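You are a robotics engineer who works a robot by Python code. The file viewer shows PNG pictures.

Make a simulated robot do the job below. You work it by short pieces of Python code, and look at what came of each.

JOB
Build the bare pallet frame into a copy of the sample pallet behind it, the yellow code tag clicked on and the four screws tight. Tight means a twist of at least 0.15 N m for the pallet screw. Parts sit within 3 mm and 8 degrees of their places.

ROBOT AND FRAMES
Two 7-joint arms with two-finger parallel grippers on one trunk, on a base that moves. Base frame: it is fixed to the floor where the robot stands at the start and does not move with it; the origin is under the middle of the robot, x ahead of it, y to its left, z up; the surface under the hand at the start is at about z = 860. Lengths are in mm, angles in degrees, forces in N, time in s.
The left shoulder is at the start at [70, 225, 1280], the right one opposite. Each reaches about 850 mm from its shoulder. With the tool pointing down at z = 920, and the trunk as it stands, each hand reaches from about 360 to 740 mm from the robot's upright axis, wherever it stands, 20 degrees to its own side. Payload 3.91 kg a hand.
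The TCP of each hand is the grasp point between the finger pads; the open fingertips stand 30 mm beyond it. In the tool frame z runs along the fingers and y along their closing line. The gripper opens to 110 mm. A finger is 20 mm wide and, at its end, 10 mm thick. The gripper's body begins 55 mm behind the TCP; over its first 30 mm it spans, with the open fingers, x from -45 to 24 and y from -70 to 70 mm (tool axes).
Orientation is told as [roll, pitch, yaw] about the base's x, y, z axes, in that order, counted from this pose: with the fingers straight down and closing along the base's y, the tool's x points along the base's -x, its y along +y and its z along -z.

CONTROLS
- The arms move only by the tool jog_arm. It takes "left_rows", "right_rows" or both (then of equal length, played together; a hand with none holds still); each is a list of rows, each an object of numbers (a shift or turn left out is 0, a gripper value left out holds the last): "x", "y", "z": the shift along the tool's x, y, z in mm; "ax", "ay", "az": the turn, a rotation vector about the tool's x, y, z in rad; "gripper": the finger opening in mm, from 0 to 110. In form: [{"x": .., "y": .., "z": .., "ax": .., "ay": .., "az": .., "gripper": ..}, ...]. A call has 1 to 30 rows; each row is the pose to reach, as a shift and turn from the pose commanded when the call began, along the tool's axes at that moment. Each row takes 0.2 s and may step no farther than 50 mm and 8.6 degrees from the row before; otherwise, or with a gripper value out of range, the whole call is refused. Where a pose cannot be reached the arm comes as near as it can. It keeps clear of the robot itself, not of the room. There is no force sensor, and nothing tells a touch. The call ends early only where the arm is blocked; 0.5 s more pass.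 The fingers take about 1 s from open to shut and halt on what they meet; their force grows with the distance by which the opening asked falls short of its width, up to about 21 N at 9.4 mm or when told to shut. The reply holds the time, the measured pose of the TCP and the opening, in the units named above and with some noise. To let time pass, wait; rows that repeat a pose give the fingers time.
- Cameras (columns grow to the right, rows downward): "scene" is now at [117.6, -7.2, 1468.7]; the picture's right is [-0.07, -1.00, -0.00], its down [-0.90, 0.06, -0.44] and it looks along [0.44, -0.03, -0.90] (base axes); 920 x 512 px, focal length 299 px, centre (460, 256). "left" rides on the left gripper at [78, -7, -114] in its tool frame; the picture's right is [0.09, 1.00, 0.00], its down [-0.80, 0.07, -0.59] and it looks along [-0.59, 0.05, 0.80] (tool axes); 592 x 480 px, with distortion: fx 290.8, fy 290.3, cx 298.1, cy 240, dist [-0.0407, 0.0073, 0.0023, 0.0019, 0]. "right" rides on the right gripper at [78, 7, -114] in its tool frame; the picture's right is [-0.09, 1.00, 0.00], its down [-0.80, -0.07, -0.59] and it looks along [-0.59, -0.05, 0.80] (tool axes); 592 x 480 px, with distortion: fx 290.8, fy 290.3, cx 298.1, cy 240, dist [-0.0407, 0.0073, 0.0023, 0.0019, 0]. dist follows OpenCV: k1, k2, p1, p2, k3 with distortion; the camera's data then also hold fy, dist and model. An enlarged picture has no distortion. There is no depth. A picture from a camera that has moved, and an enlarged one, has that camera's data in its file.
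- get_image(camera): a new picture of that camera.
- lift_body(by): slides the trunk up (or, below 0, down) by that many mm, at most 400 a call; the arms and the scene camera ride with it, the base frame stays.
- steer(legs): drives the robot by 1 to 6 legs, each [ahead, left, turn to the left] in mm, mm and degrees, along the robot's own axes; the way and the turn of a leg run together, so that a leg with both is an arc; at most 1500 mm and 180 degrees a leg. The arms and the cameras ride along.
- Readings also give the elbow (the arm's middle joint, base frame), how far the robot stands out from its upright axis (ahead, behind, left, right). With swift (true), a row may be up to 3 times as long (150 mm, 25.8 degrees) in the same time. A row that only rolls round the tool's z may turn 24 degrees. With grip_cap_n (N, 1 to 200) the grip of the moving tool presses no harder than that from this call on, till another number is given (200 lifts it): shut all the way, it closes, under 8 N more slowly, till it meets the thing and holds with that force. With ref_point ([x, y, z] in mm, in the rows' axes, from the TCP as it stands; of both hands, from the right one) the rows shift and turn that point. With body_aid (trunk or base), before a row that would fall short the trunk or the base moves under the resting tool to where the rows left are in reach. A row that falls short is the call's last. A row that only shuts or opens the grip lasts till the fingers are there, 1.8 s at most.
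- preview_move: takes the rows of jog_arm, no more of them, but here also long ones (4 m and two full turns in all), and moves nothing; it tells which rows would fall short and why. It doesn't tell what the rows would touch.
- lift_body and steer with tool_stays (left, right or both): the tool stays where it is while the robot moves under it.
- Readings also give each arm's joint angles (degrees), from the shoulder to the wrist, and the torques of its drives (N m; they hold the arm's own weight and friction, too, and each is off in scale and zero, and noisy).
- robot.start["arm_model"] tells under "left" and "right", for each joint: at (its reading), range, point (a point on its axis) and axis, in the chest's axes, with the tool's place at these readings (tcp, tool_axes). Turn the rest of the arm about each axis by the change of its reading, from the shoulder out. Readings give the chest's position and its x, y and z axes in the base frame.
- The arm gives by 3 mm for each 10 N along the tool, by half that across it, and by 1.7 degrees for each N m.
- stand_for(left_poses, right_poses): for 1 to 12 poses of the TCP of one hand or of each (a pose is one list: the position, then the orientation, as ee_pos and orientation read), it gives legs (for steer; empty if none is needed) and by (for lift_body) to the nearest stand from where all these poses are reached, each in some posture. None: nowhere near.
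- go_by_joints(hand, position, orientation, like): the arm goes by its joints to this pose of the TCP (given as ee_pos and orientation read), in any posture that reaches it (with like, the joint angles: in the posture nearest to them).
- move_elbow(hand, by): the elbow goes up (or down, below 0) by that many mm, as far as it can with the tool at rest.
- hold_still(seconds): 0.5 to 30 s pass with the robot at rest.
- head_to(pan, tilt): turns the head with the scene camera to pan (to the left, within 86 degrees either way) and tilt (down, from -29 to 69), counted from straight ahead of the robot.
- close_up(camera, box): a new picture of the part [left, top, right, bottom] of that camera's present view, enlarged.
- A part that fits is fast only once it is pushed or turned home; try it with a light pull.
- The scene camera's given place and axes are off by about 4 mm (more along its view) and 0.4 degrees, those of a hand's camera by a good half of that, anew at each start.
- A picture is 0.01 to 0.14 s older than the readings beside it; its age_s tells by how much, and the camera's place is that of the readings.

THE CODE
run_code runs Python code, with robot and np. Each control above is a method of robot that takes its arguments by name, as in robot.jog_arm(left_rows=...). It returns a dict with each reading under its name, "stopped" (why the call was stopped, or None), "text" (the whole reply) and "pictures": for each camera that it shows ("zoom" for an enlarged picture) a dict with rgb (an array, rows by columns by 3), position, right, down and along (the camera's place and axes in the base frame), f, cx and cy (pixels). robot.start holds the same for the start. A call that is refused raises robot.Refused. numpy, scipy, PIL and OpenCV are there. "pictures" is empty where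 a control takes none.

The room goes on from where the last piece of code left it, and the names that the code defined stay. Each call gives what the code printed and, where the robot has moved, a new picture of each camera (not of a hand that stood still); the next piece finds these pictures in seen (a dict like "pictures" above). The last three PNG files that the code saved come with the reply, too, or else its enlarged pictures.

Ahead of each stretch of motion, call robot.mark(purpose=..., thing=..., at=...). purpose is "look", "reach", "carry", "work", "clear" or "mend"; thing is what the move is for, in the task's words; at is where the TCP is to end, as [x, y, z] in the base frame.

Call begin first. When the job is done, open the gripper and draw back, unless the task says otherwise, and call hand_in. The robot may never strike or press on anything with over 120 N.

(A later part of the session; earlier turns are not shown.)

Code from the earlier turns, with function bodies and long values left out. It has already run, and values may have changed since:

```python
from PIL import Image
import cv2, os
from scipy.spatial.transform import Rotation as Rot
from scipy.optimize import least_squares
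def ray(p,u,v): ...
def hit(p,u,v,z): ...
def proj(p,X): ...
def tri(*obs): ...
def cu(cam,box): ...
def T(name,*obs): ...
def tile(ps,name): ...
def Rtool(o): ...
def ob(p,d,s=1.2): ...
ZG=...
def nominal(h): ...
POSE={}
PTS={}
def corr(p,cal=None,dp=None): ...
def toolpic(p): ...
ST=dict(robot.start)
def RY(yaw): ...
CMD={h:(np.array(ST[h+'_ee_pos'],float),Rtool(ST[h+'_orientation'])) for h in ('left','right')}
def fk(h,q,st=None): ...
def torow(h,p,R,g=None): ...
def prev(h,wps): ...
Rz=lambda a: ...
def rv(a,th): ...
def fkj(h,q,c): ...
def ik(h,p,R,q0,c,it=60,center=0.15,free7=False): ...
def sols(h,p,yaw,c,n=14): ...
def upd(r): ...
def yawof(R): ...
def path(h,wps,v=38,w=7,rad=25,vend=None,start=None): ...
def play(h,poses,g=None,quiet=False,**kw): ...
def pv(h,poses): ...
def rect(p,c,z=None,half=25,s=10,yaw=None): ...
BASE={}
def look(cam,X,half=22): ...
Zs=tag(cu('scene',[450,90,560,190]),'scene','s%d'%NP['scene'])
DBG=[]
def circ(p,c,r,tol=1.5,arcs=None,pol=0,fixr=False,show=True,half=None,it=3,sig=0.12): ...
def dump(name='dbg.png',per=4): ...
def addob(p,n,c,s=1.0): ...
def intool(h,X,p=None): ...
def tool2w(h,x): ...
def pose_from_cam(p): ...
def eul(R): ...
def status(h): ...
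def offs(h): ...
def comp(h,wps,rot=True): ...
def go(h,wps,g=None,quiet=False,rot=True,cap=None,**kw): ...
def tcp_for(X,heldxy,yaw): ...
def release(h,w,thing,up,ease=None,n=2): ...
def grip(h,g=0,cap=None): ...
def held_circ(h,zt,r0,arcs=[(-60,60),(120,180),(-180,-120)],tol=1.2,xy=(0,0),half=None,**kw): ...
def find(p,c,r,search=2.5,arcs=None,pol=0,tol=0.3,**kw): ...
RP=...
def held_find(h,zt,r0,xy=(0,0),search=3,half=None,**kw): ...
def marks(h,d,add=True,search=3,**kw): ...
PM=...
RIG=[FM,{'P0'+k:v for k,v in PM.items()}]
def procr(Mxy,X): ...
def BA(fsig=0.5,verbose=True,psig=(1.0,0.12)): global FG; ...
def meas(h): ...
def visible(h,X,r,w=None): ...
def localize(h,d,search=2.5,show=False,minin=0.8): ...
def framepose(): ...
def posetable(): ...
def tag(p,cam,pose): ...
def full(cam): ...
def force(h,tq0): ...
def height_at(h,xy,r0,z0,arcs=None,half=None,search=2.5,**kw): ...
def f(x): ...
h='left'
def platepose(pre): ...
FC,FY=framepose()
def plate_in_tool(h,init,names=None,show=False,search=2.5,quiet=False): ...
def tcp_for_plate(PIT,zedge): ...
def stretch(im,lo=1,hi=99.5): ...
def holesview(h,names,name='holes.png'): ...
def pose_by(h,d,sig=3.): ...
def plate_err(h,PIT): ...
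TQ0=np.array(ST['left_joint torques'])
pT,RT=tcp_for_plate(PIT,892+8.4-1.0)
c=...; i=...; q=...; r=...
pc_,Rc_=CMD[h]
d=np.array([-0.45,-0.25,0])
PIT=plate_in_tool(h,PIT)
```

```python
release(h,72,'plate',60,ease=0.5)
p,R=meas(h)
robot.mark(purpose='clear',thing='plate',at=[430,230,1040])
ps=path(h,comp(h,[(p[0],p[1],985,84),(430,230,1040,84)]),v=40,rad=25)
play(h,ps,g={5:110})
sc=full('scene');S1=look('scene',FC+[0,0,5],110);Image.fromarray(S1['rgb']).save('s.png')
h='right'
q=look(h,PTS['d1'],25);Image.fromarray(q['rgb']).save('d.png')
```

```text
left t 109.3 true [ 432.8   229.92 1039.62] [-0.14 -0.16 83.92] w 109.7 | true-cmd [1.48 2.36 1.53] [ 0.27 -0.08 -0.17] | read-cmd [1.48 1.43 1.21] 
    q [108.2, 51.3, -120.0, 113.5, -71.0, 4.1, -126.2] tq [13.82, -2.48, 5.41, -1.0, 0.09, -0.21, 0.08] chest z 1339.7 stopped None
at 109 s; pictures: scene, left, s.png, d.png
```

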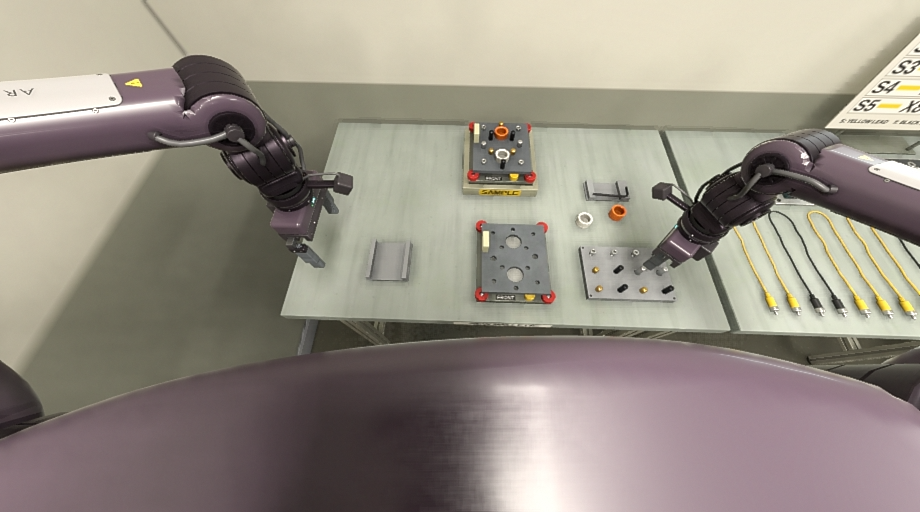

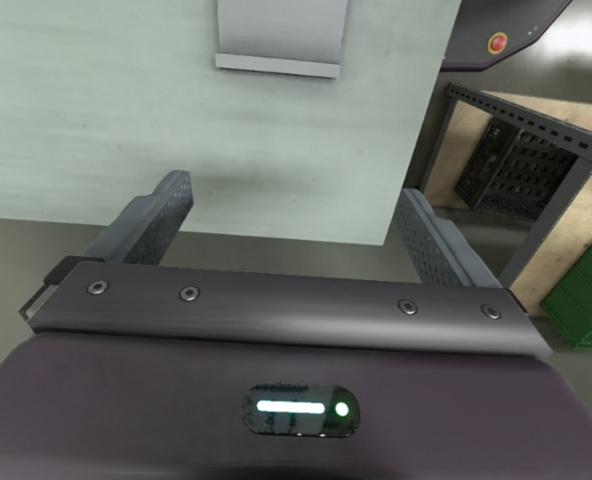

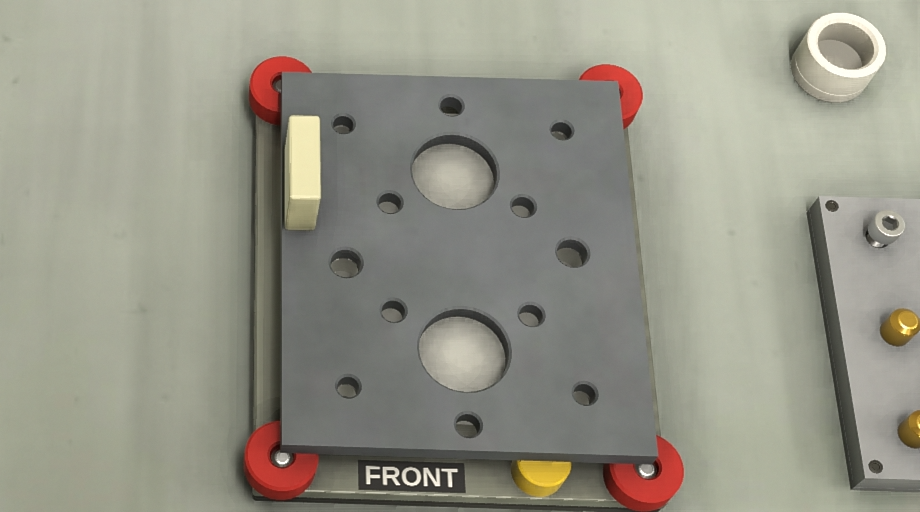

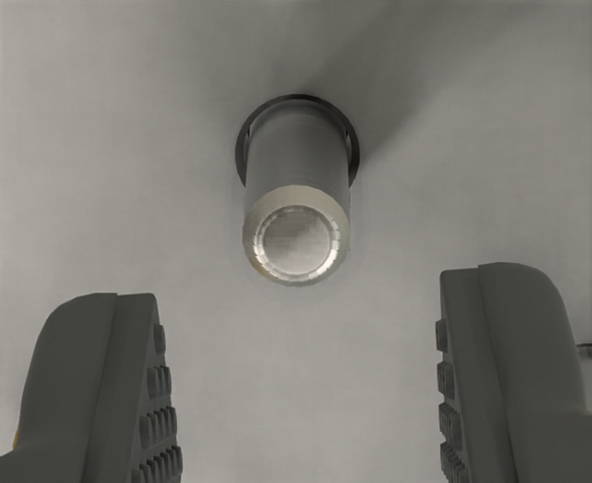

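```python
ims=[]
for n in ('d1','s2','s3','s4','b1','b2','g1','g2'):
    q=look(h,PTS[n],14);im=rect(q,PTS[n],half=10,s=15).copy();cv2.drawMarker(im,(150,150),(0,255,255),cv2.MARKER_CROSS,12,1);DBG.append(im);print(n,PTS[n])
dump()
c,r,i=find(look(h,PTS['rc2'],12),PTS['rc2'],2.96,show=False);print(c-PTS['rc2'],r,i,PTS['rc2'])
```

```text
d1 [ 364.67 -443.4   901.43]
s2 [ 416.07 -398.56  890.22]
s3 [ 410.65 -448.2   890.23]
s4 [ 405.29 -497.86  890.24]
b1 [ 370.13 -393.84  903.87]
b2 [ 324.35 -388.73  903.97]
g1 [ 375.37 -343.62  890.2 ]
g2 [ 329.49 -338.74  890.23]
[0.67 0.25 0.  ] 2.9823228794835144 1.0 [ 417.83 -517.32  877.26]
at 109 s; pictures: dbg.png
```

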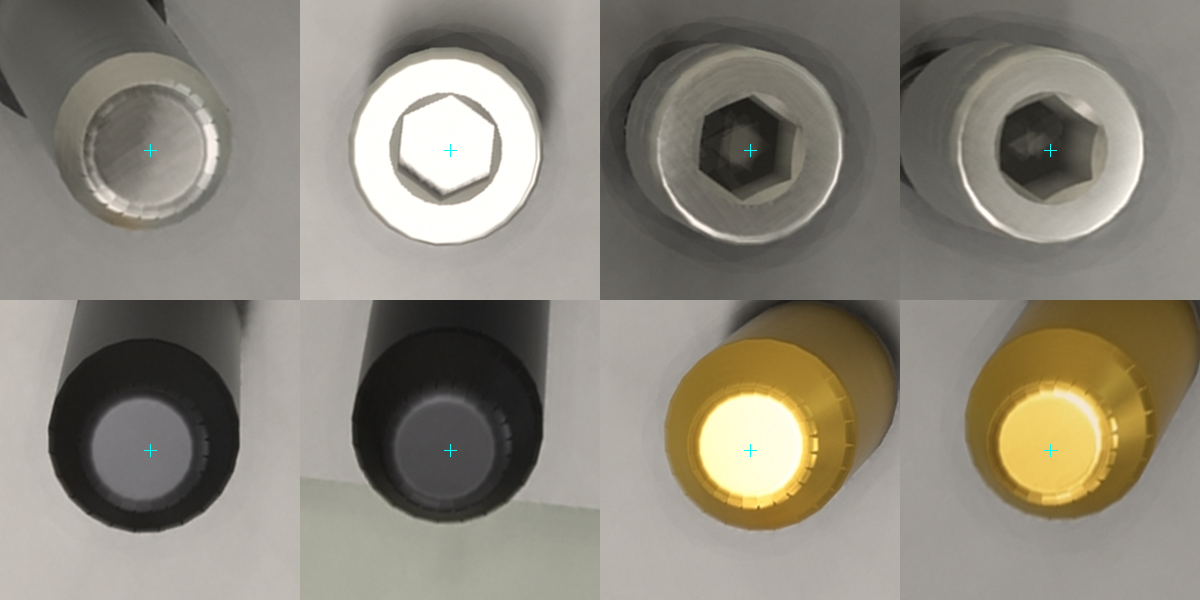

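```python
RR=dict(d1=3.65,d2=3.65,s1=6.4,s2=6.4,s3=6.4,s4=6.4,b1=3.35,b2=3.35,b3=3.35,g1=3.35,g2=3.35,g3=3.35,rc1=2.96,rc2=2.96)
for n in ('d1','s2','s3','s4','b1','b2','g1','g2','rc2'):
    q=look(h,PTS[n],14);c,r,i=find(q,PTS[n],RR[n],search=1.2);print(n,(c-PTS[n])[:2],'%.2f %.2f'%(r,i))
    if i>0.7:addob(q,n,c,2)
DBG.clear();BA(verbose=False);FC,FY=framepose()
for n in PM:PTS['P1'+n]=FC+Rz(FY)@np.r_[np.array(PM[n])+[-0.3,0.15],9.5]
RIG.append({'P1'+k:v for k,v in PM.items()});ZG.append(['P1'+k for k in PM]);P1R={'P1'+k:v for k,v in RP.items()}
d1=PTS['d1'];print(d1)
go(h,[(d1[0],d1[1],945,219),(d1[0],d1[1],919.5,219)],v=14,rad=10,quiet=True)
localize(h,{k:v for k,v in RR.items() if k!='d1'},minin=0.7);status(h);print('in tool',intool(h,d1))
q=look(h,d1,20);Image.fromarray(q['rgb']).save('d.png')
```

```text
d1 [ 0.09 -0.02] 3.80 0.71
s2 [0.37 0.23] 6.42 0.72
s3 [0.27 0.16] 6.42 0.86
s4 [0.25 0.13] 6.40 0.82
b1 [0.07 0.55] 3.42 1.00
b2 [0.18 0.38] 3.45 0.99
g1 [ 0.3  -0.09] 3.47 1.00
g2 [ 0.51 -0.04] 3.47 0.82
rc2 [0.67 0.25] 2.98 1.00
[ 364.59 -443.39  901.81]
localize r68 ['s3', 'b1', 'b2', 'g2', 'rc2'] [-0.54 -0.99 -1.51 -0.03 -0.03  0.07] max res 1.4 px
right t 110.8 true [ 363.67 -443.53  919.41] [   0.11   -0.24 -141.35] w 24.6 | true-cmd [-0.75 -0.23  0.08] [-0.21  0.41 -0.11] | read-cmd [0.77 1.   1.47] 
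    q [89.4, 82.4, -120.0, 101.8, -59.8, -6.3, -110.9] tq [9.19, 0.76, 6.26, 0.74, 0.02, 0.07, -0.03] chest z 1339.7 stopped None
in tool [ 0.88  0.42 17.59]
at 111 s; pictures: scene, right, d.png
```

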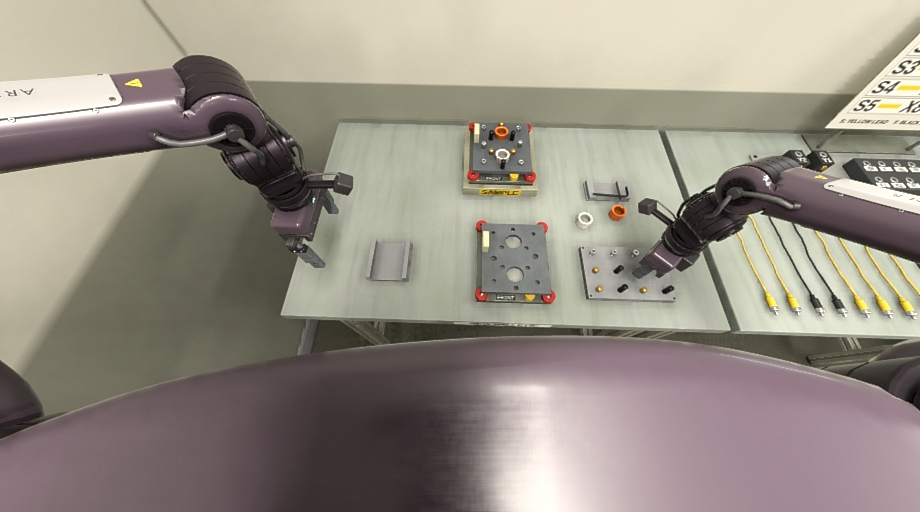

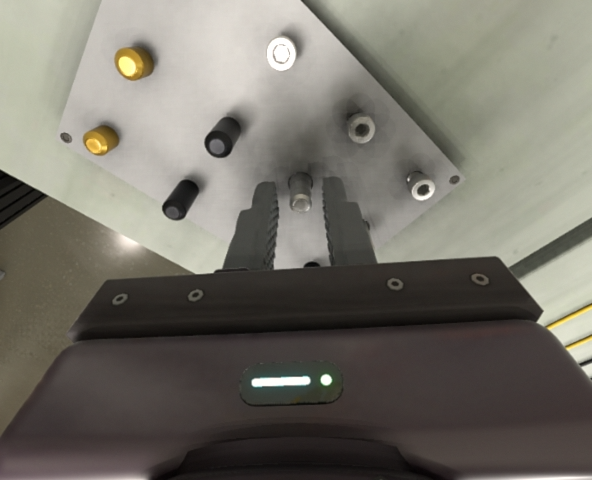

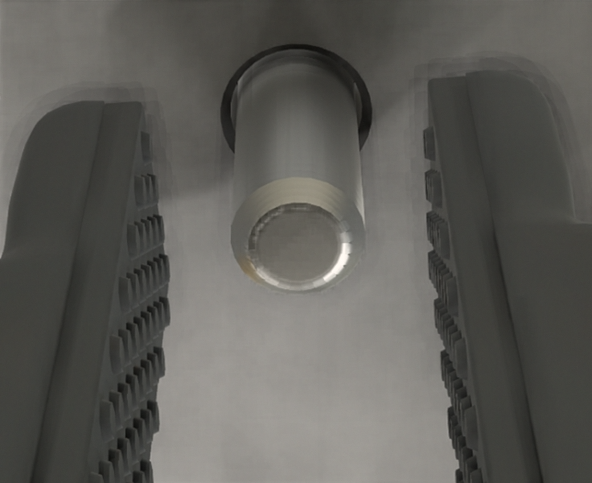

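```python
zt=intool(h,d1)[2]
grip(h);print(ST['right_width'])
p,R=meas(h);H=PTS['P1dL'];t=tcp_for(H,(0.8,0),219)
robot.mark(purpose='carry',thing='dowel',at=[float(t[0]),float(t[1]),935])
pc_,Rc_=CMD[h]
ps=path(h,[(*(pc_+[0,0,58]),Rc_)]+comp(h,[(*t,977,219)]),v=36,rad=25)
play(h,[(pc_+[0,0,3],Rc_)]+ps[0:],quiet=True) if False else play(h,ps,quiet=True)
localize(h,P1R);status(h)
x=held_find(h,zt,3.75,xy=(0.8,0),search=2,half=14)
b=look(h,tool2w(h,[0.8,0,36]),25);Image.fromarray(b['rgb']).save('b.png');dump()
```

```text
11.1
localize r70 ['P1sBR', 'P1sBL', 'P1dR', 'P1pBR', 'P1bc', 'P1bushB'] [ 0.21 -0.54  0.38 -0.03 -0.01 -0.06] max res 0.5 px
right t 115.3 true [ 413.74 -109.41  975.13] [   0.01    0.12 -140.89] w 11.1 | true-cmd [-0.73 -0.11 -0.24] [-0.14 -0.01 -0.02] | read-cmd [-0.17  0.3  -1.37] 
    q [91.2, 32.2, -110.5, 108.2, -70.5, -5.4, -54.3] tq [15.59, 0.9, 6.75, 0.91, 0.04, -0.03, -0.02] chest z 1337.6 stopped None
held [ 0.94 -0.11 17.59] r 3.74 inl 0.68
at 115 s; pictures: scene, right, b.png, dbg.png
```

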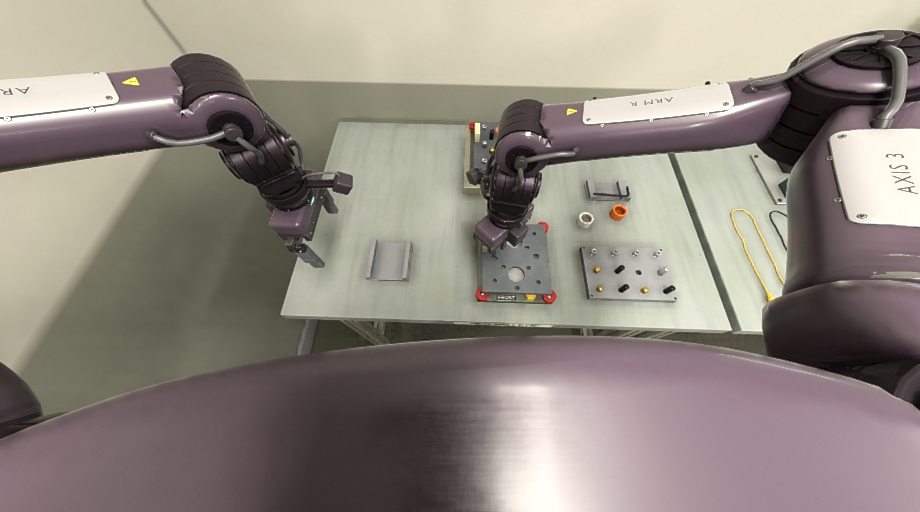

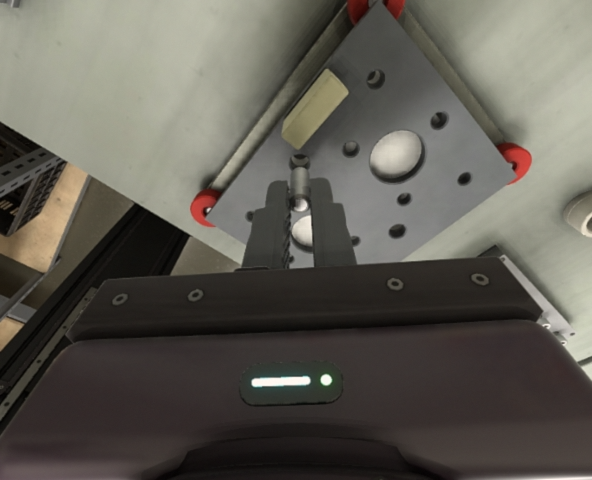

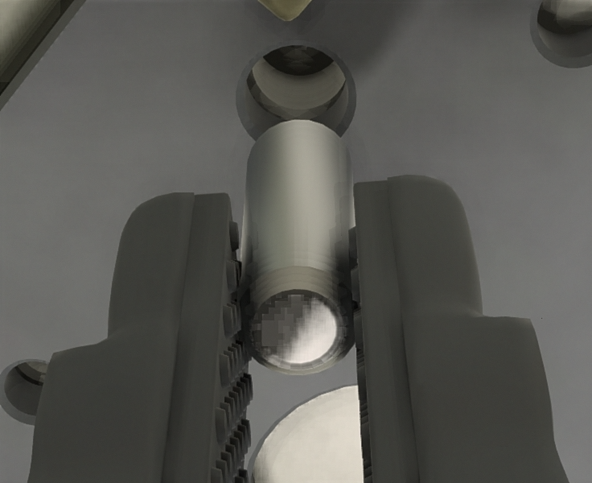

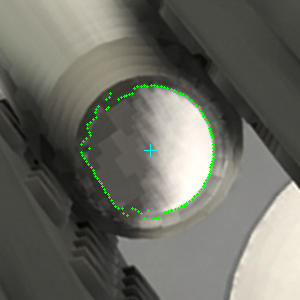

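```python
def tip_z(h,xy,r0,z0):
    X=tool2w(h,[xy[0],xy[1],z0]);q=look(h,X,16);c,r,i=find(q,X,r0,arcs=[(125,180),(-180,-125)],search=2.5,fixr=True);x=intool(h,c);o=intool(h,corr(q)['position'])
    k=(xy[0]-o[0])/(x[0]-o[0]);y=o+k*(x-o);print('rim at',x,'-> if upright',y,'inl %.2f'%i);return y
y=tip_z(h,x,5.95,50);held=np.array([0.9,(x[1]+y[1])/2]);Ld=y[2]+1.5
t=tcp_for(H,held,219);ztop=H[2]+1
go(h,[(*t,ztop+Ld+3.5,219)],v=10,quiet=True)
localize(h,P1R);status(h);print('err',tool2w(h,[*held,Ld])-H)
b=look(h,H,18);Image.fromarray(b['rgb']).save('b.png');dump()
```

```text
rim at [ 2.72  0.32 50.  ] -> if upright [ 0.94  0.2  53.98] inl 1.00
localize r71 ['P1sBR', 'P1dR', 'P1pBR', 'P1bc', 'P1bushB'] [ 0.15 -0.45 -0.52  0.01 -0.    0.01] max res 0.6 px
right t 116.2 true [ 414.68 -107.89  960.49] [  -0.      0.04 -140.9 ] w 11.1 | true-cmd [-0.43  0.82 -0.26] [-0.11 -0.04  0.07] | read-cmd [0.69 1.01 0.25] 
    q [89.6, 31.4, -111.4, 106.5, -69.1, -6.7, -55.2] tq [16.21, 0.79, 6.83, 1.14, 0.05, -0.03, 0.02] chest z 1337.6 stopped None
err [0.33 0.96 4.48]
at 116 s; pictures: scene, right, b.png, dbg.png
```

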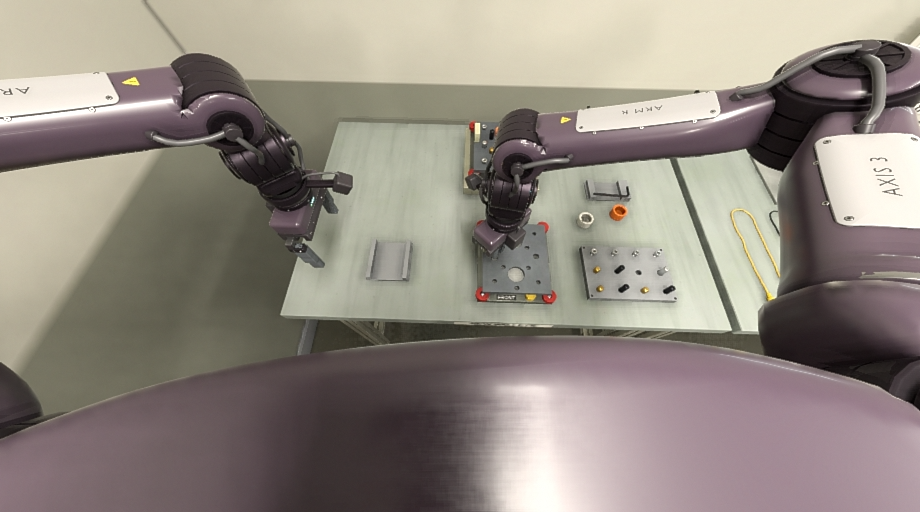

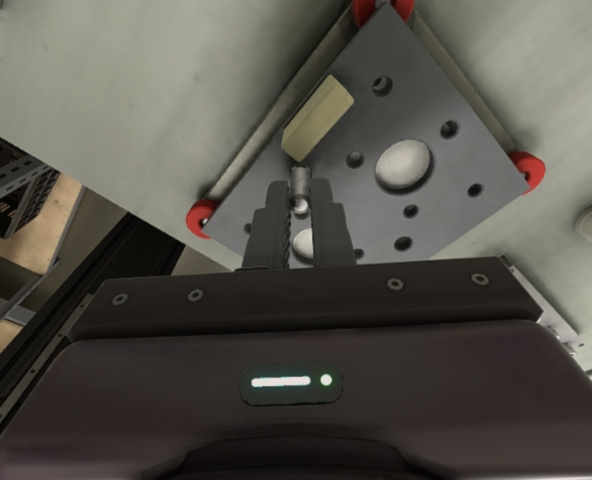

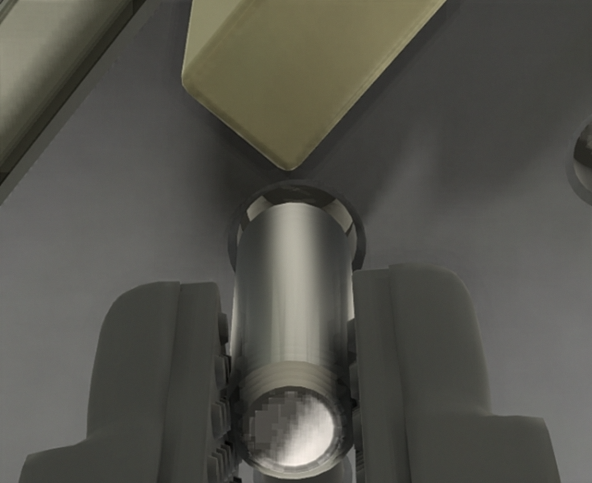

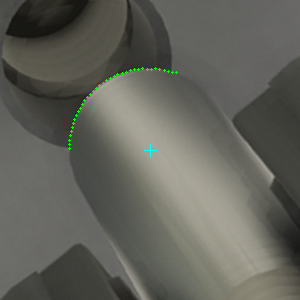

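```python
TQ0=np.array(ST['right_joint torques'])
go(h,[(*t,957.5,219),(*t,944,219)],v=4,rad=1,quiet=True)
localize(h,P1R);status(h);F=force(h,TQ0);print(F)
if meas(h)[0][2]<946.5:
    pc_,Rc_=CMD[h];play(h,path(h,[(*(pc_+[0,0,-12]),Rc_)],v=4),quiet=True)
    localize(h,P1R);status(h);print(force(h,TQ0))
x=held_find(h,zt,3.75,xy=(0.8,0),search=2,half=14,show=False);print('top over plate',tool2w(h,x)[2]-ztop)
b=look(h,H+[0,0,8],22);Image.fromarray(b['rgb']).save('b.png')
```

```text
localize r72 ['P1sBR', 'P1sBL', 'P1pBR', 'P1pFL', 'P1bc', 'P1bushB'] [ 0.64 -0.36  0.09 -0.   -0.01  0.  ] max res 0.4 px
right t 117.9 true [ 414.09 -109.64  944.03] [  -0.13    0.14 -140.9 ] w 11.1 | true-cmd [-0.72  0.   -0.22] [ 0.07 -0.07  0.17] | read-cmd [-0.02 -0.36 -0.56] 
    q [87.7, 31.2, -112.4, 105.1, -67.3, -8.1, -56.5] tq [15.82, 0.64, 6.5, 0.7, -0.3, -0.03, 0.04] chest z 1337.6 stopped None
[-0.45  0.16  1.57]
localize r73 ['P1sBR', 'P1pBR', 'P1pBL', 'P1pFL', 'P1bc', 'P1bushB'] [ 0.69 -0.16  0.04 -0.01 -0.02  0.01] max res 0.2 px
right t 119.2 true [ 414.36 -109.55  933.33] [  -0.14    0.15 -140.91] w 11.1 | true-cmd [-0.46  0.09  1.07] [ 0.09 -0.08  0.17] | read-cmd [-0.42 -0.16  0.24] 
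    q [86.5, 30.7, -113.0, 103.8, -66.2, -8.9, -57.3] tq [15.38, 0.34, 6.06, 0.48, -0.35, 0.02, -0.04] chest z 1337.6 stopped None
[-0.7  -0.17  3.43]
held [ 0.99 -0.16 17.6 ] r 3.78 inl 0.67
top over plate 14.210486127357285
at 119 s; pictures: scene, right, b.png
```

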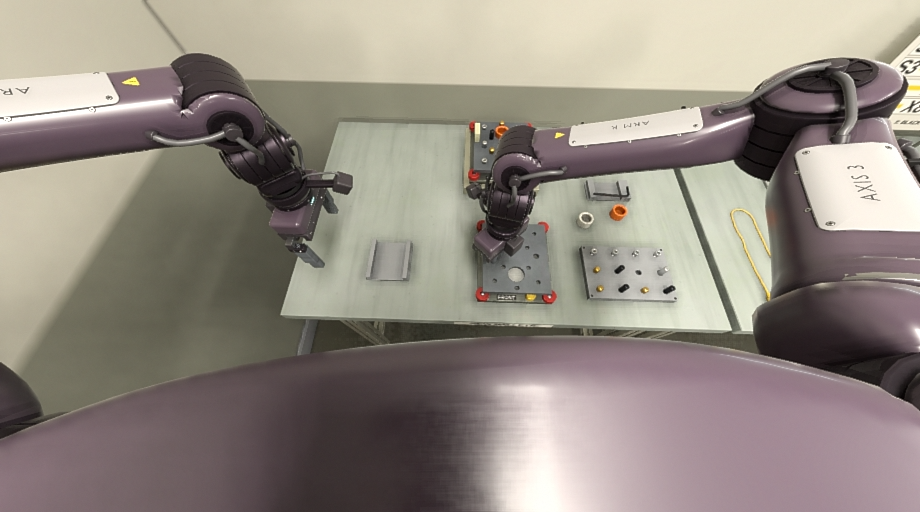

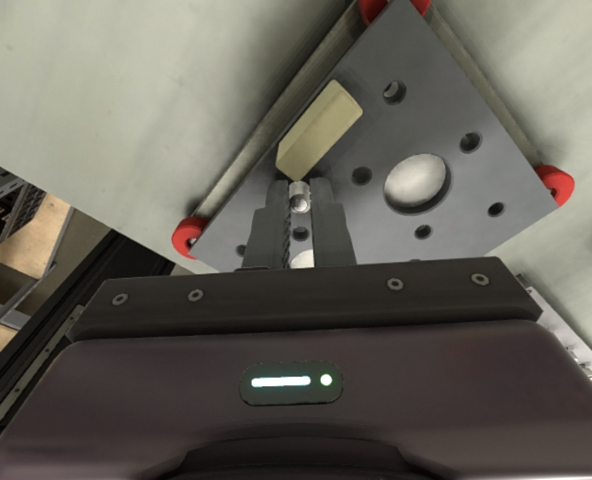

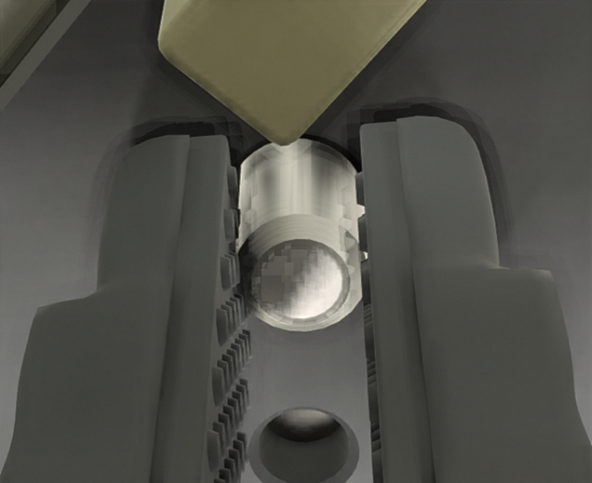

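```python
qz=corr(Zs);hg=PTS['g1'][2]-PTS['rc2'][2];hb=PTS['b1'][2]-PTS['rc2'][2];print(hg,hb,PTS['s2'][2]-PTS['rc2'][2],PTS['d2'][2]-PTS['rc2'][2])
so={'bc':('g',454,62),'pFL':('g',400,204),'pFR':('g',520,206),'pBL':('b',401,103),'pBR':('b',520,106),'fc':('b',467,259),'sBL':('s',357,86),'sBR':('s',550,91),'sFL':('s',358,264),'sFR':('s',565,270),'dL':('d',358,167),'dR':('d',559,160),'bushB':('u',457,104),'bushF':('u',462,226)}
cor=[((-87.5,75),299,319),((-87.5,-75),623,326),((87.5,-75),596,70)]
def f(x):
    hh=dict(zip('gbsdu',x[4:]));R=Rz(x[3])
    return np.concatenate([proj(qz,x[:3]+R@np.r_[PM[n],hh[k]])-[u,v] for n,(k,u,v) in so.items()]+[proj(qz,x[:3]+R@np.r_[m,0])-[u,v] for m,u,v in cor])
s=least_squares(f,[720,-190,930,-6,13,27,8,16,14]);print(s.x,np.abs(s.fun).max());SAMPLE=s.x
```

```text
12.981188686884025 27.04156891125365 13.161606713220863 24.55829137266346
[ 732.29 -164.24  930.22   -6.13   13.96   28.      8.12   16.     16.08] 1.5260382266741317
at 119 s; pictures: none, as the robot has not moved
```

```python
USED={'d1'}
def rackmarks(skip=()):return {k:v for k,v in RR.items() if k not in USED and k not in skip}
def reach_rack(n,yaw,depth,thing,w=24,zc=965,yaw0=None):
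    """from the present place over to rack part n, fingers down round it"""
    X=PTS[n];p,R=meas(h);zg=X[2]-depth+30
    robot.mark(purpose='reach',thing=thing,at=[float(X[0]),float(X[1]),float(zg)])
    R0=R if yaw0 is None else RY(yaw0)
    ps=path(h,comp(h,[(p[0],p[1],zc,R0),(X[0],X[1],zc,yaw),(X[0],X[1],zg,yaw)]),v=34,w=8,rad=20)
    play(h,ps,g={3:w} if abs(ST['right_width']-w)>3 else None,quiet=True)
    localize(h,rackmarks([n]),minin=0.7);status(h);e=intool(h,X);print(n,'in tool',e);return e
def take(n,yaw,depth,e):
    X=PTS[n];zg=X[2]-depth+30
    if abs(e[1])>0.7 or abs(e[2]-(30-depth))>1.0 or abs(e[0])>2.5:
        go(h,[(X[0],X[1],zg,yaw)],quiet=True);localize(h,rackmarks([n]),minin=0.7);e=intool(h,X);print('trimmed',e)
    grip(h);print('width',ST['right_width']);USED.add(n);return e
release(h,23,'dowel',35,ease=1)
e=reach_rack('d2',219,12,'dowel',w=23)
q=look(h,PTS['d2'],20);Image.fromarray(q['rgb']).save('d.png')
```

```text
localize r75 ['s4', 'b2', 'rc2'] [ 0.53 -0.67 -1.13  0.01 -0.01  0.09] max res 1.1 px
right t 124.4 true [ 359.25 -494.44  919.53] [  -0.03    0.04 -140.88] w 22.6 | true-cmd [-1.13 -1.36  0.89] [-0.02  0.    0.26] | read-cmd [-1.38 -0.22  1.65] 
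    q [90.3, 85.4, -120.8, 95.1, -59.3, -2.4, -120.1] tq [8.11, -0.03, 6.54, 0.23, -0.03, 0.04, 0.03] chest z 1340.7 stopped None
d2 in tool [ 0.93 -1.43 17.69]
at 124 s; pictures: scene, right, d.png
```

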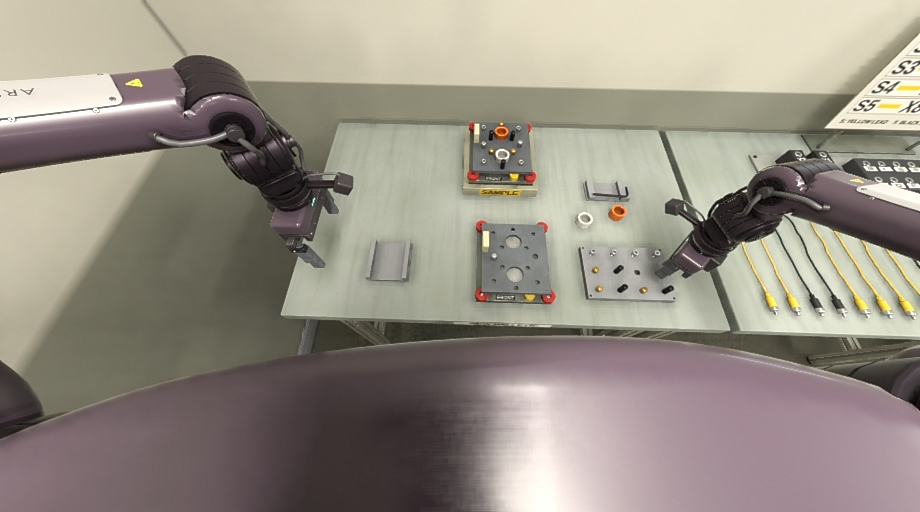

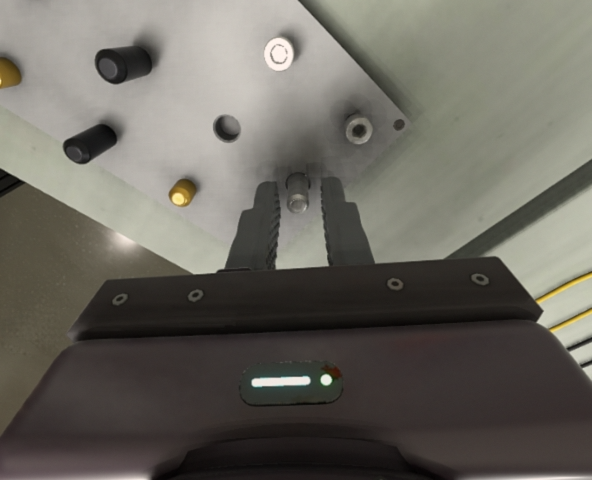

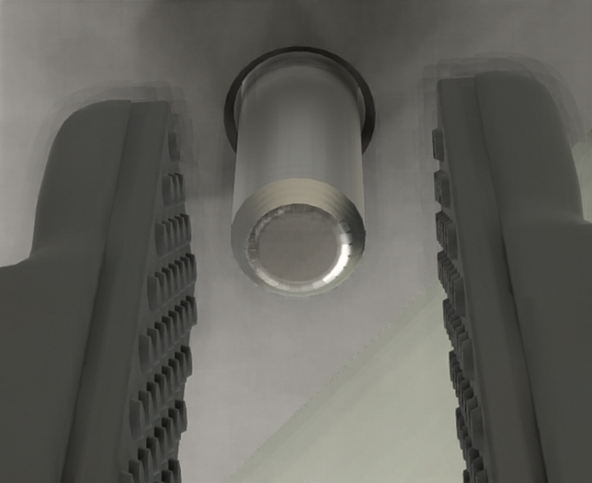

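```python
e=take('d2',219,12,e);zt=e[2]
H=PTS['P1dR'];t=tcp_for(H,(e[0],0),219);Ld=zt+37.9
robot.mark(purpose='carry',thing='dowel',at=[float(t[0]),float(t[1]),934])
pc_,Rc_=CMD[h]
ps=path(h,[(*(pc_+[0,0,58]),Rc_)]+comp(h,[(*t,977,219),(*t,ztop+Ld+5,219)]),v=34,rad=22)
play(h,ps,quiet=True)
localize(h,{k:v for k,v in P1R.items() if k not in('P1dL','P1dR')});status(h)
x=held_find(h,zt,3.75,xy=(e[0],0),search=2,half=14)
y=tip_z(h,x,5.95,zt+36.4);print('err',tool2w(h,[x[0],y[1],Ld])-H)
height_at(h,PTS['P1dL'],3.75,917)
b=look(h,H,18);Image.fromarray(b['rgb']).save('b.png');dump()
```

```text
localize r76 ['s4', 'b1', 'b2', 'g3', 'rc2'] [-0.37 -0.02  0.09 -0.01  0.05  0.11] max res 3.4 px
trimmed [ 0.49  0.29 18.57]
width 10.7
localize r78 ['P1sBR', 'P1sFL', 'P1pFR', 'P1pBL', 'P1pFL', 'P1fc', 'P1bushF'] [ 0.38  0.06 -0.48  0.02  0.01 -0.04] max res 0.8 px
right t 129.4 true [ 410.4  -204.62  963.58] [   0.02   -0.31 -140.97] w 10.7 | true-cmd [-2.71 -0.51  1.91] [-0.18  0.35 -0.17] | read-cmd [-2.72 -1.2   1.63] 
    q [89.7, 49.1, -112.0, 111.2, -69.3, -8.2, -68.3] tq [15.0, 0.86, 6.52, 1.16, -0.01, 0.0, -0.03] chest z 1339.7 stopped None
held [-0.43 -0.17 18.57] r 3.75 inl 0.71
rim at [-0.08  0.32 54.97] -> if upright [-0.43  0.3  55.75] inl 0.89
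err [-2.65 -0.73  6.59]
height 915.06 side 0.27 r 4.04 inl 0.82
at 129 s; pictures: scene, right, b.png, dbg.png
```

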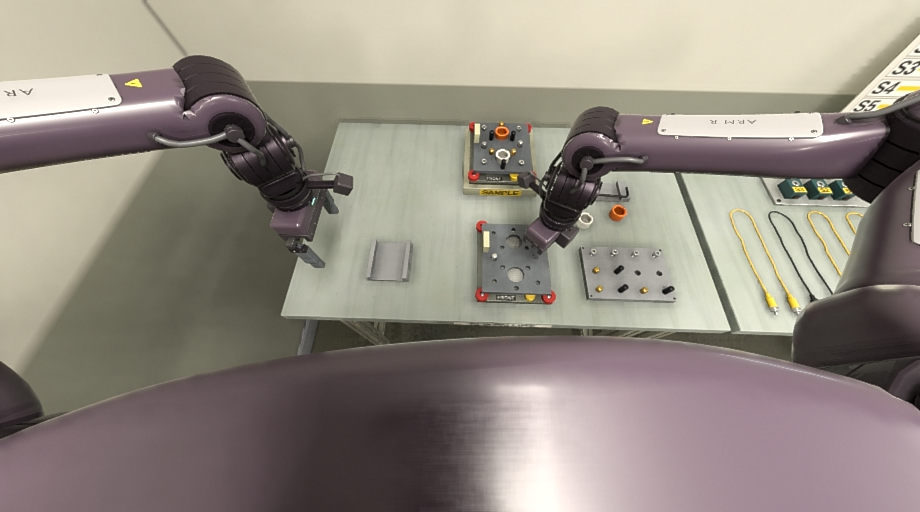

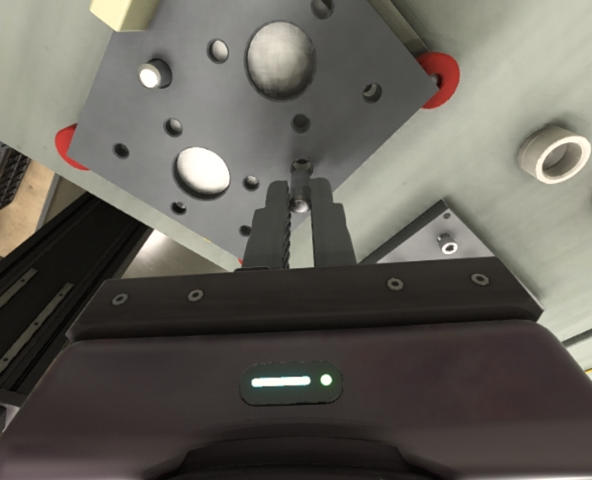

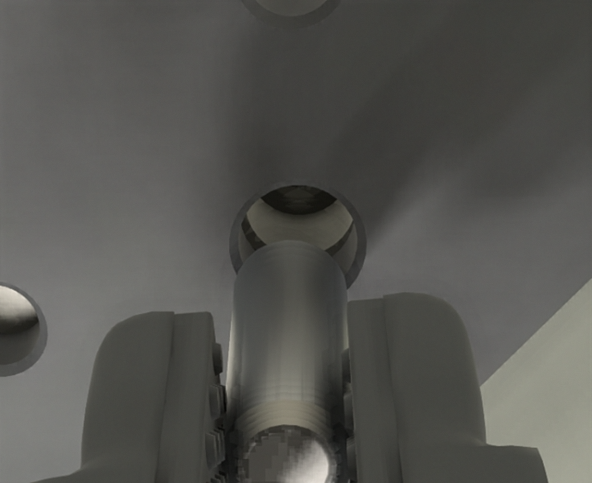

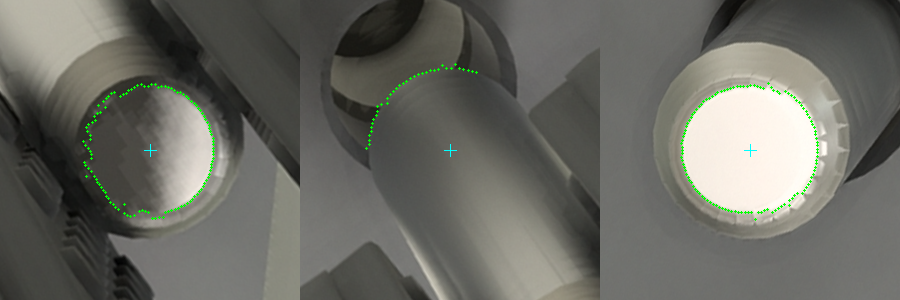

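```python
held=np.array([0.15,0.15]);t=tcp_for(H,held,219);TQ0=np.array(ST['right_joint torques'])
P1F={k:v for k,v in P1R.items() if k not in('P1dL','P1dR')}
go(h,[(*t,959.5,219),(*t,944,219)],v=4,rad=1,quiet=True)
localize(h,P1F);status(h);F=force(h,TQ0);print(F)
if meas(h)[0][2]<946.5:
    go(h,[(*t,932,219)],v=4,quiet=True)
    localize(h,P1F);status(h);print(force(h,TQ0))
x=held_find(h,zt,3.75,xy=(0,0),search=2,half=14,show=False)
height_at(h,PTS['P1dR'],3.75,916);height_at(h,PTS['P1dL'],3.75,916);DBG.clear()
b=look(h,H+[0,0,8],22);Image.fromarray(b['rgb']).save('b.png')
```

```text
localize r79 ['P1sBR', 'P1sFL', 'P1pBR', 'P1pBL', 'P1pFL', 'P1fc', 'P1bushF'] [-0.66  0.49 -1.09  0.03  0.05 -0.07] max res 0.7 px
right t 131.4 true [ 413.42 -204.63  943.14] [  -0.22    0.06 -141.11] w 10.7 | true-cmd [-1.76 -0.57  1.06] [ 0.03  0.44 -0.28] | read-cmd [-0.28 -1.45  1.11] 
    q [87.2, 48.1, -112.8, 108.4, -66.4, -9.5, -70.4] tq [15.12, 0.28, 7.14, 0.07, 0.39, -0.35, -0.02] chest z 1341.2 stopped None
[-3.46 -1.25  3.33]
localize r80 ['P1sBR', 'P1sFL', 'P1pBR', 'P1pBL', 'P1pFL', 'P1fc', 'P1bushF'] [ 0.25 -0.62 -0.5  -0.01  0.02 -0.1 ] max res 0.8 px
right t 132.6 true [ 413.05 -204.21  934.04] [   0.13    0.13 -140.97] w 10.7 | true-cmd [-1.18 -0.21  3.1 ] [ 0.02  0.26 -0.25] | read-cmd [-0.73  0.19  2.66] 
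    q [86.0, 47.5, -113.2, 107.5, -65.3, -10.6, -70.9] tq [13.75, -0.16, 6.43, 0.26, 0.81, -0.33, -0.03] chest z 1340.4 stopped None
[-3.62 -2.66  7.61]
held [-0.44 -0.09 18.57] r 3.72 inl 0.71
height 915.13 side 0.16 r 3.78 inl 0.69
height 916.25 side 0.18 r 3.72 inl 0.68
at 133 s; pictures: scene, right, b.png
```

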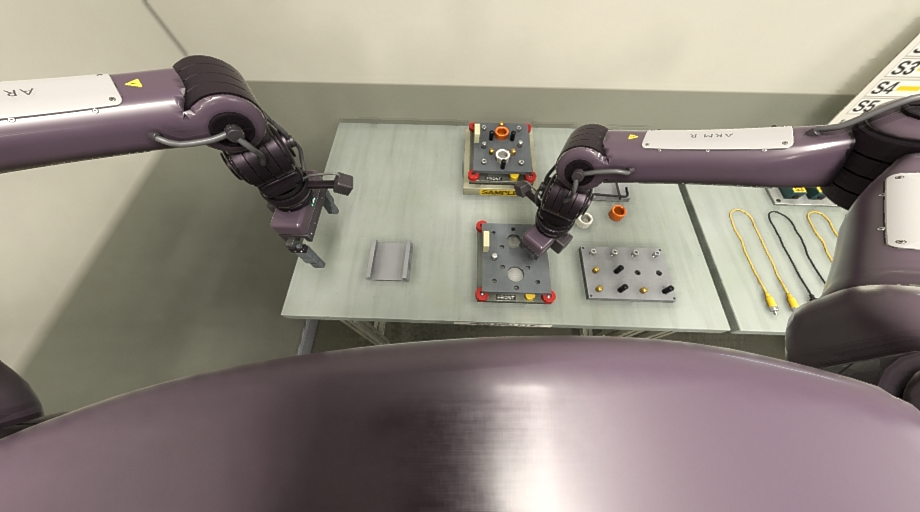

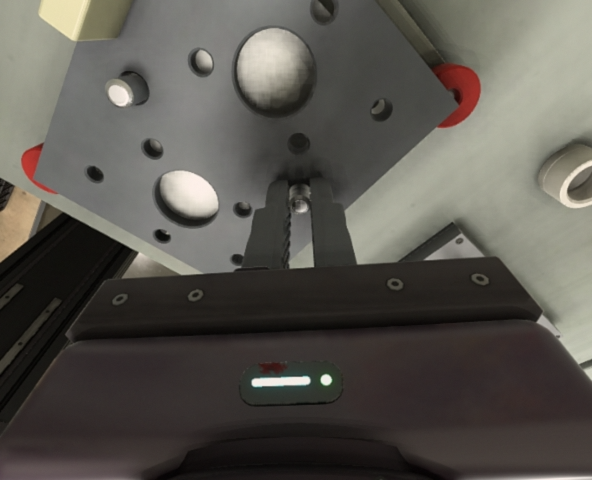

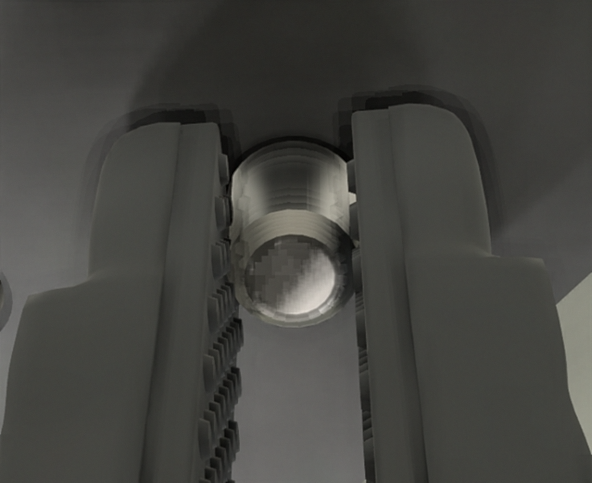

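```python
release(h,24,'dowel',35,ease=2)
e=reach_rack('s1',255,6.2,'screw',w=24,zc=960)
q=look(h,PTS['s1'],20);Image.fromarray(q['rgb']).save('d.png')
c,r,i=find(q,PTS['s1'],6.4,search=2);print(intool(h,c),r,i);dump()
```

```text
localize r82 ['g1', 'g2', 'rc1'] [-0.36 -0.15 -0.73  0.01  0.02  0.04] max res 0.7 px
right t 135.9 true [ 420.49 -350.72  914.02] [   0.33   -0.21 -105.  ] w 23.6 | true-cmd [-0.98 -1.32  0.46] [-0.19  0.02 -0.11] | read-cmd [-0.17 -1.3   0.14] 
    q [89.4, 64.4, -121.1, 100.1, -58.4, -6.1, -130.8] tq [13.18, 1.02, 6.25, 0.87, -0.01, 0.02, 0.03] chest z 1340.4 stopped None
s1 in tool [ 2.26  0.42 23.55]
[ 2.7  -0.03 23.55] 6.477142813271184 0.8166666666666667
at 136 s; pictures: scene, right, d.png, dbg.png
```

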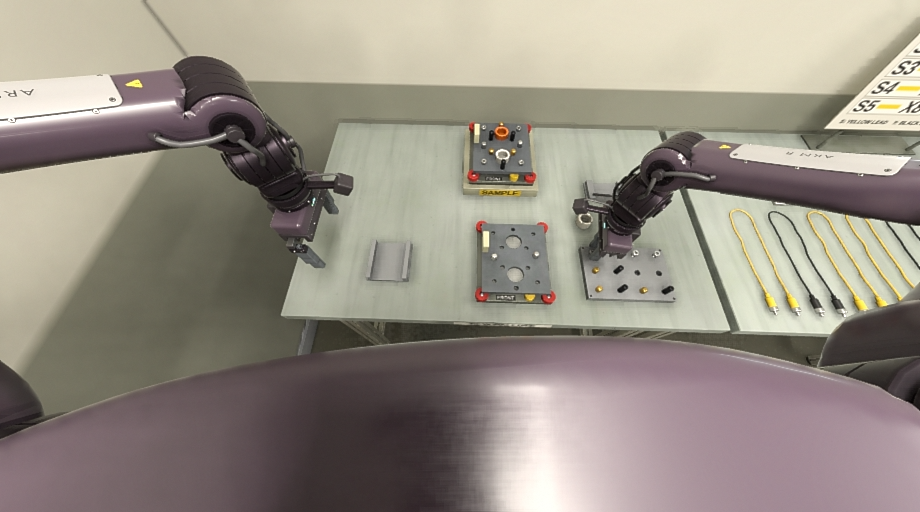

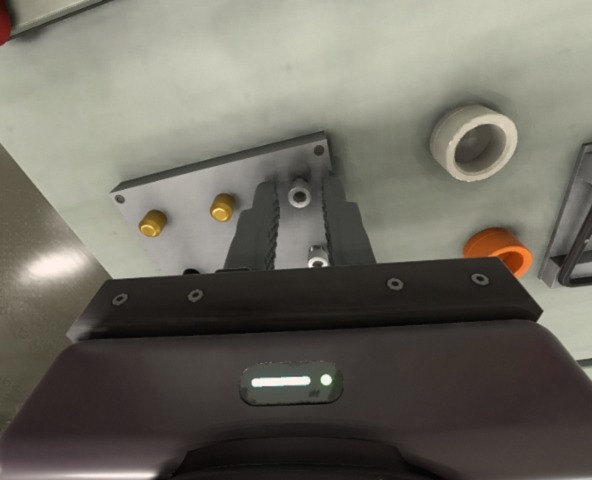

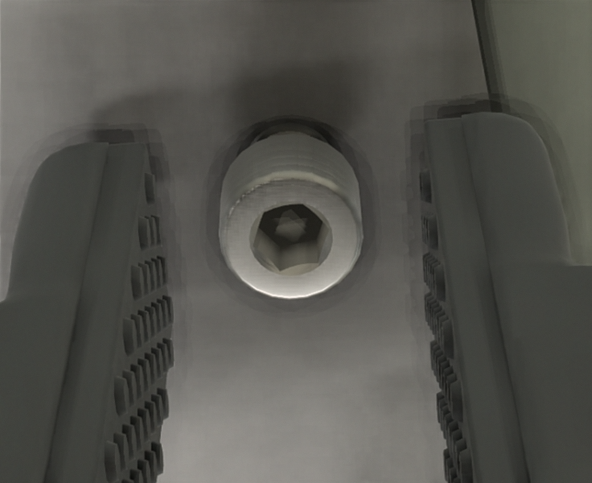

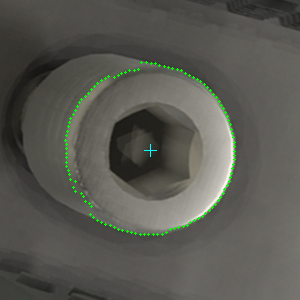

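```python
def screw_top(h,zt,xy=(0,0),search=2,show=True):
    X=tool2w(h,[xy[0],xy[1],zt]);q=look(h,X,14);c,r,i=find(q,X,6.45,search=search,arcs=[(-70,70),(115,180),(-180,-115)],show=show);x=intool(h,c);print('head',x,'r %.2f inl %.2f'%(r,i));return x,c
PTS['s1'][:2]=c[:2]
go(h,[(c[0],c[1],914.0,255)],quiet=True);localize(h,rackmarks(['s1']),minin=0.7)
zt=intool(h,PTS['s1'])[2];x,_=screw_top(h,zt)
grip(h);USED.add('s1');print(ST['right_width'])
x,_=screw_top(h,zt,x)
H=PTS['P1sBR'];t=tcp_for(H,x,308)
robot.mark(purpose='carry',thing='screw',at=[float(t[0]),float(t[1]),940])
pc_,Rc_=CMD[h]
ps=path(h,[(*(pc_+[0,0,56]),Rc_)]+comp(h,[(*t,968,308),(*t,962,308)]),v=30,w=8,rad=20)
print(pv(h,ps))
play(h,ps,quiet=True)
localize(h,P1F);status(h)
x,_=screw_top(h,zt,x)
y=tip_z(h,x,3.95,zt+23)
b=look(h,tool2w(h,[0,0,42]),20);Image.fromarray(b['rgb']).save('b.png');dump()
```

```text
localize r83 ['g1', 'rc1'] [-0.23 -0.11 -0.82  0.01  0.01  0.04] max res 0.6 px
head [-0.56 -0.69 22.99] r 6.45 inl 0.84
12.3
head [-0.06 -0.02 22.99] r 6.46 inl 0.80
every row is in reach
localize r85 ['P1sFR', 'P1sBL', 'P1pBR', 'P1pFR', 'P1bc', 'P1bushB'] [-0.38 -0.15 -0.38 -0.01  0.02 -0.14] max res 0.4 px
right t 140.1 true [ 472.03 -208.29  961.82] [  0.01  -0.12 -52.19] w 12.3 | true-cmd [-0.69  1.4   0.93] [-0.21 -0.03 -0.25] | read-cmd [0.28 1.29 0.01] 
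    q [95.5, 41.4, -119.1, 98.6, -64.0, 0.2, -161.7] tq [17.08, 0.6, 6.67, 0.09, 0.0, 0.01, 0.05] chest z 1338.8 stopped None
head [-0.37 -0.02 22.99] r 6.29 inl 0.74
rim at [ 0.23 -0.12 45.99] -> if upright [-0.37 -0.17 47.25] inl 1.00
at 140 s; pictures: scene, right, b.png, dbg.png
```

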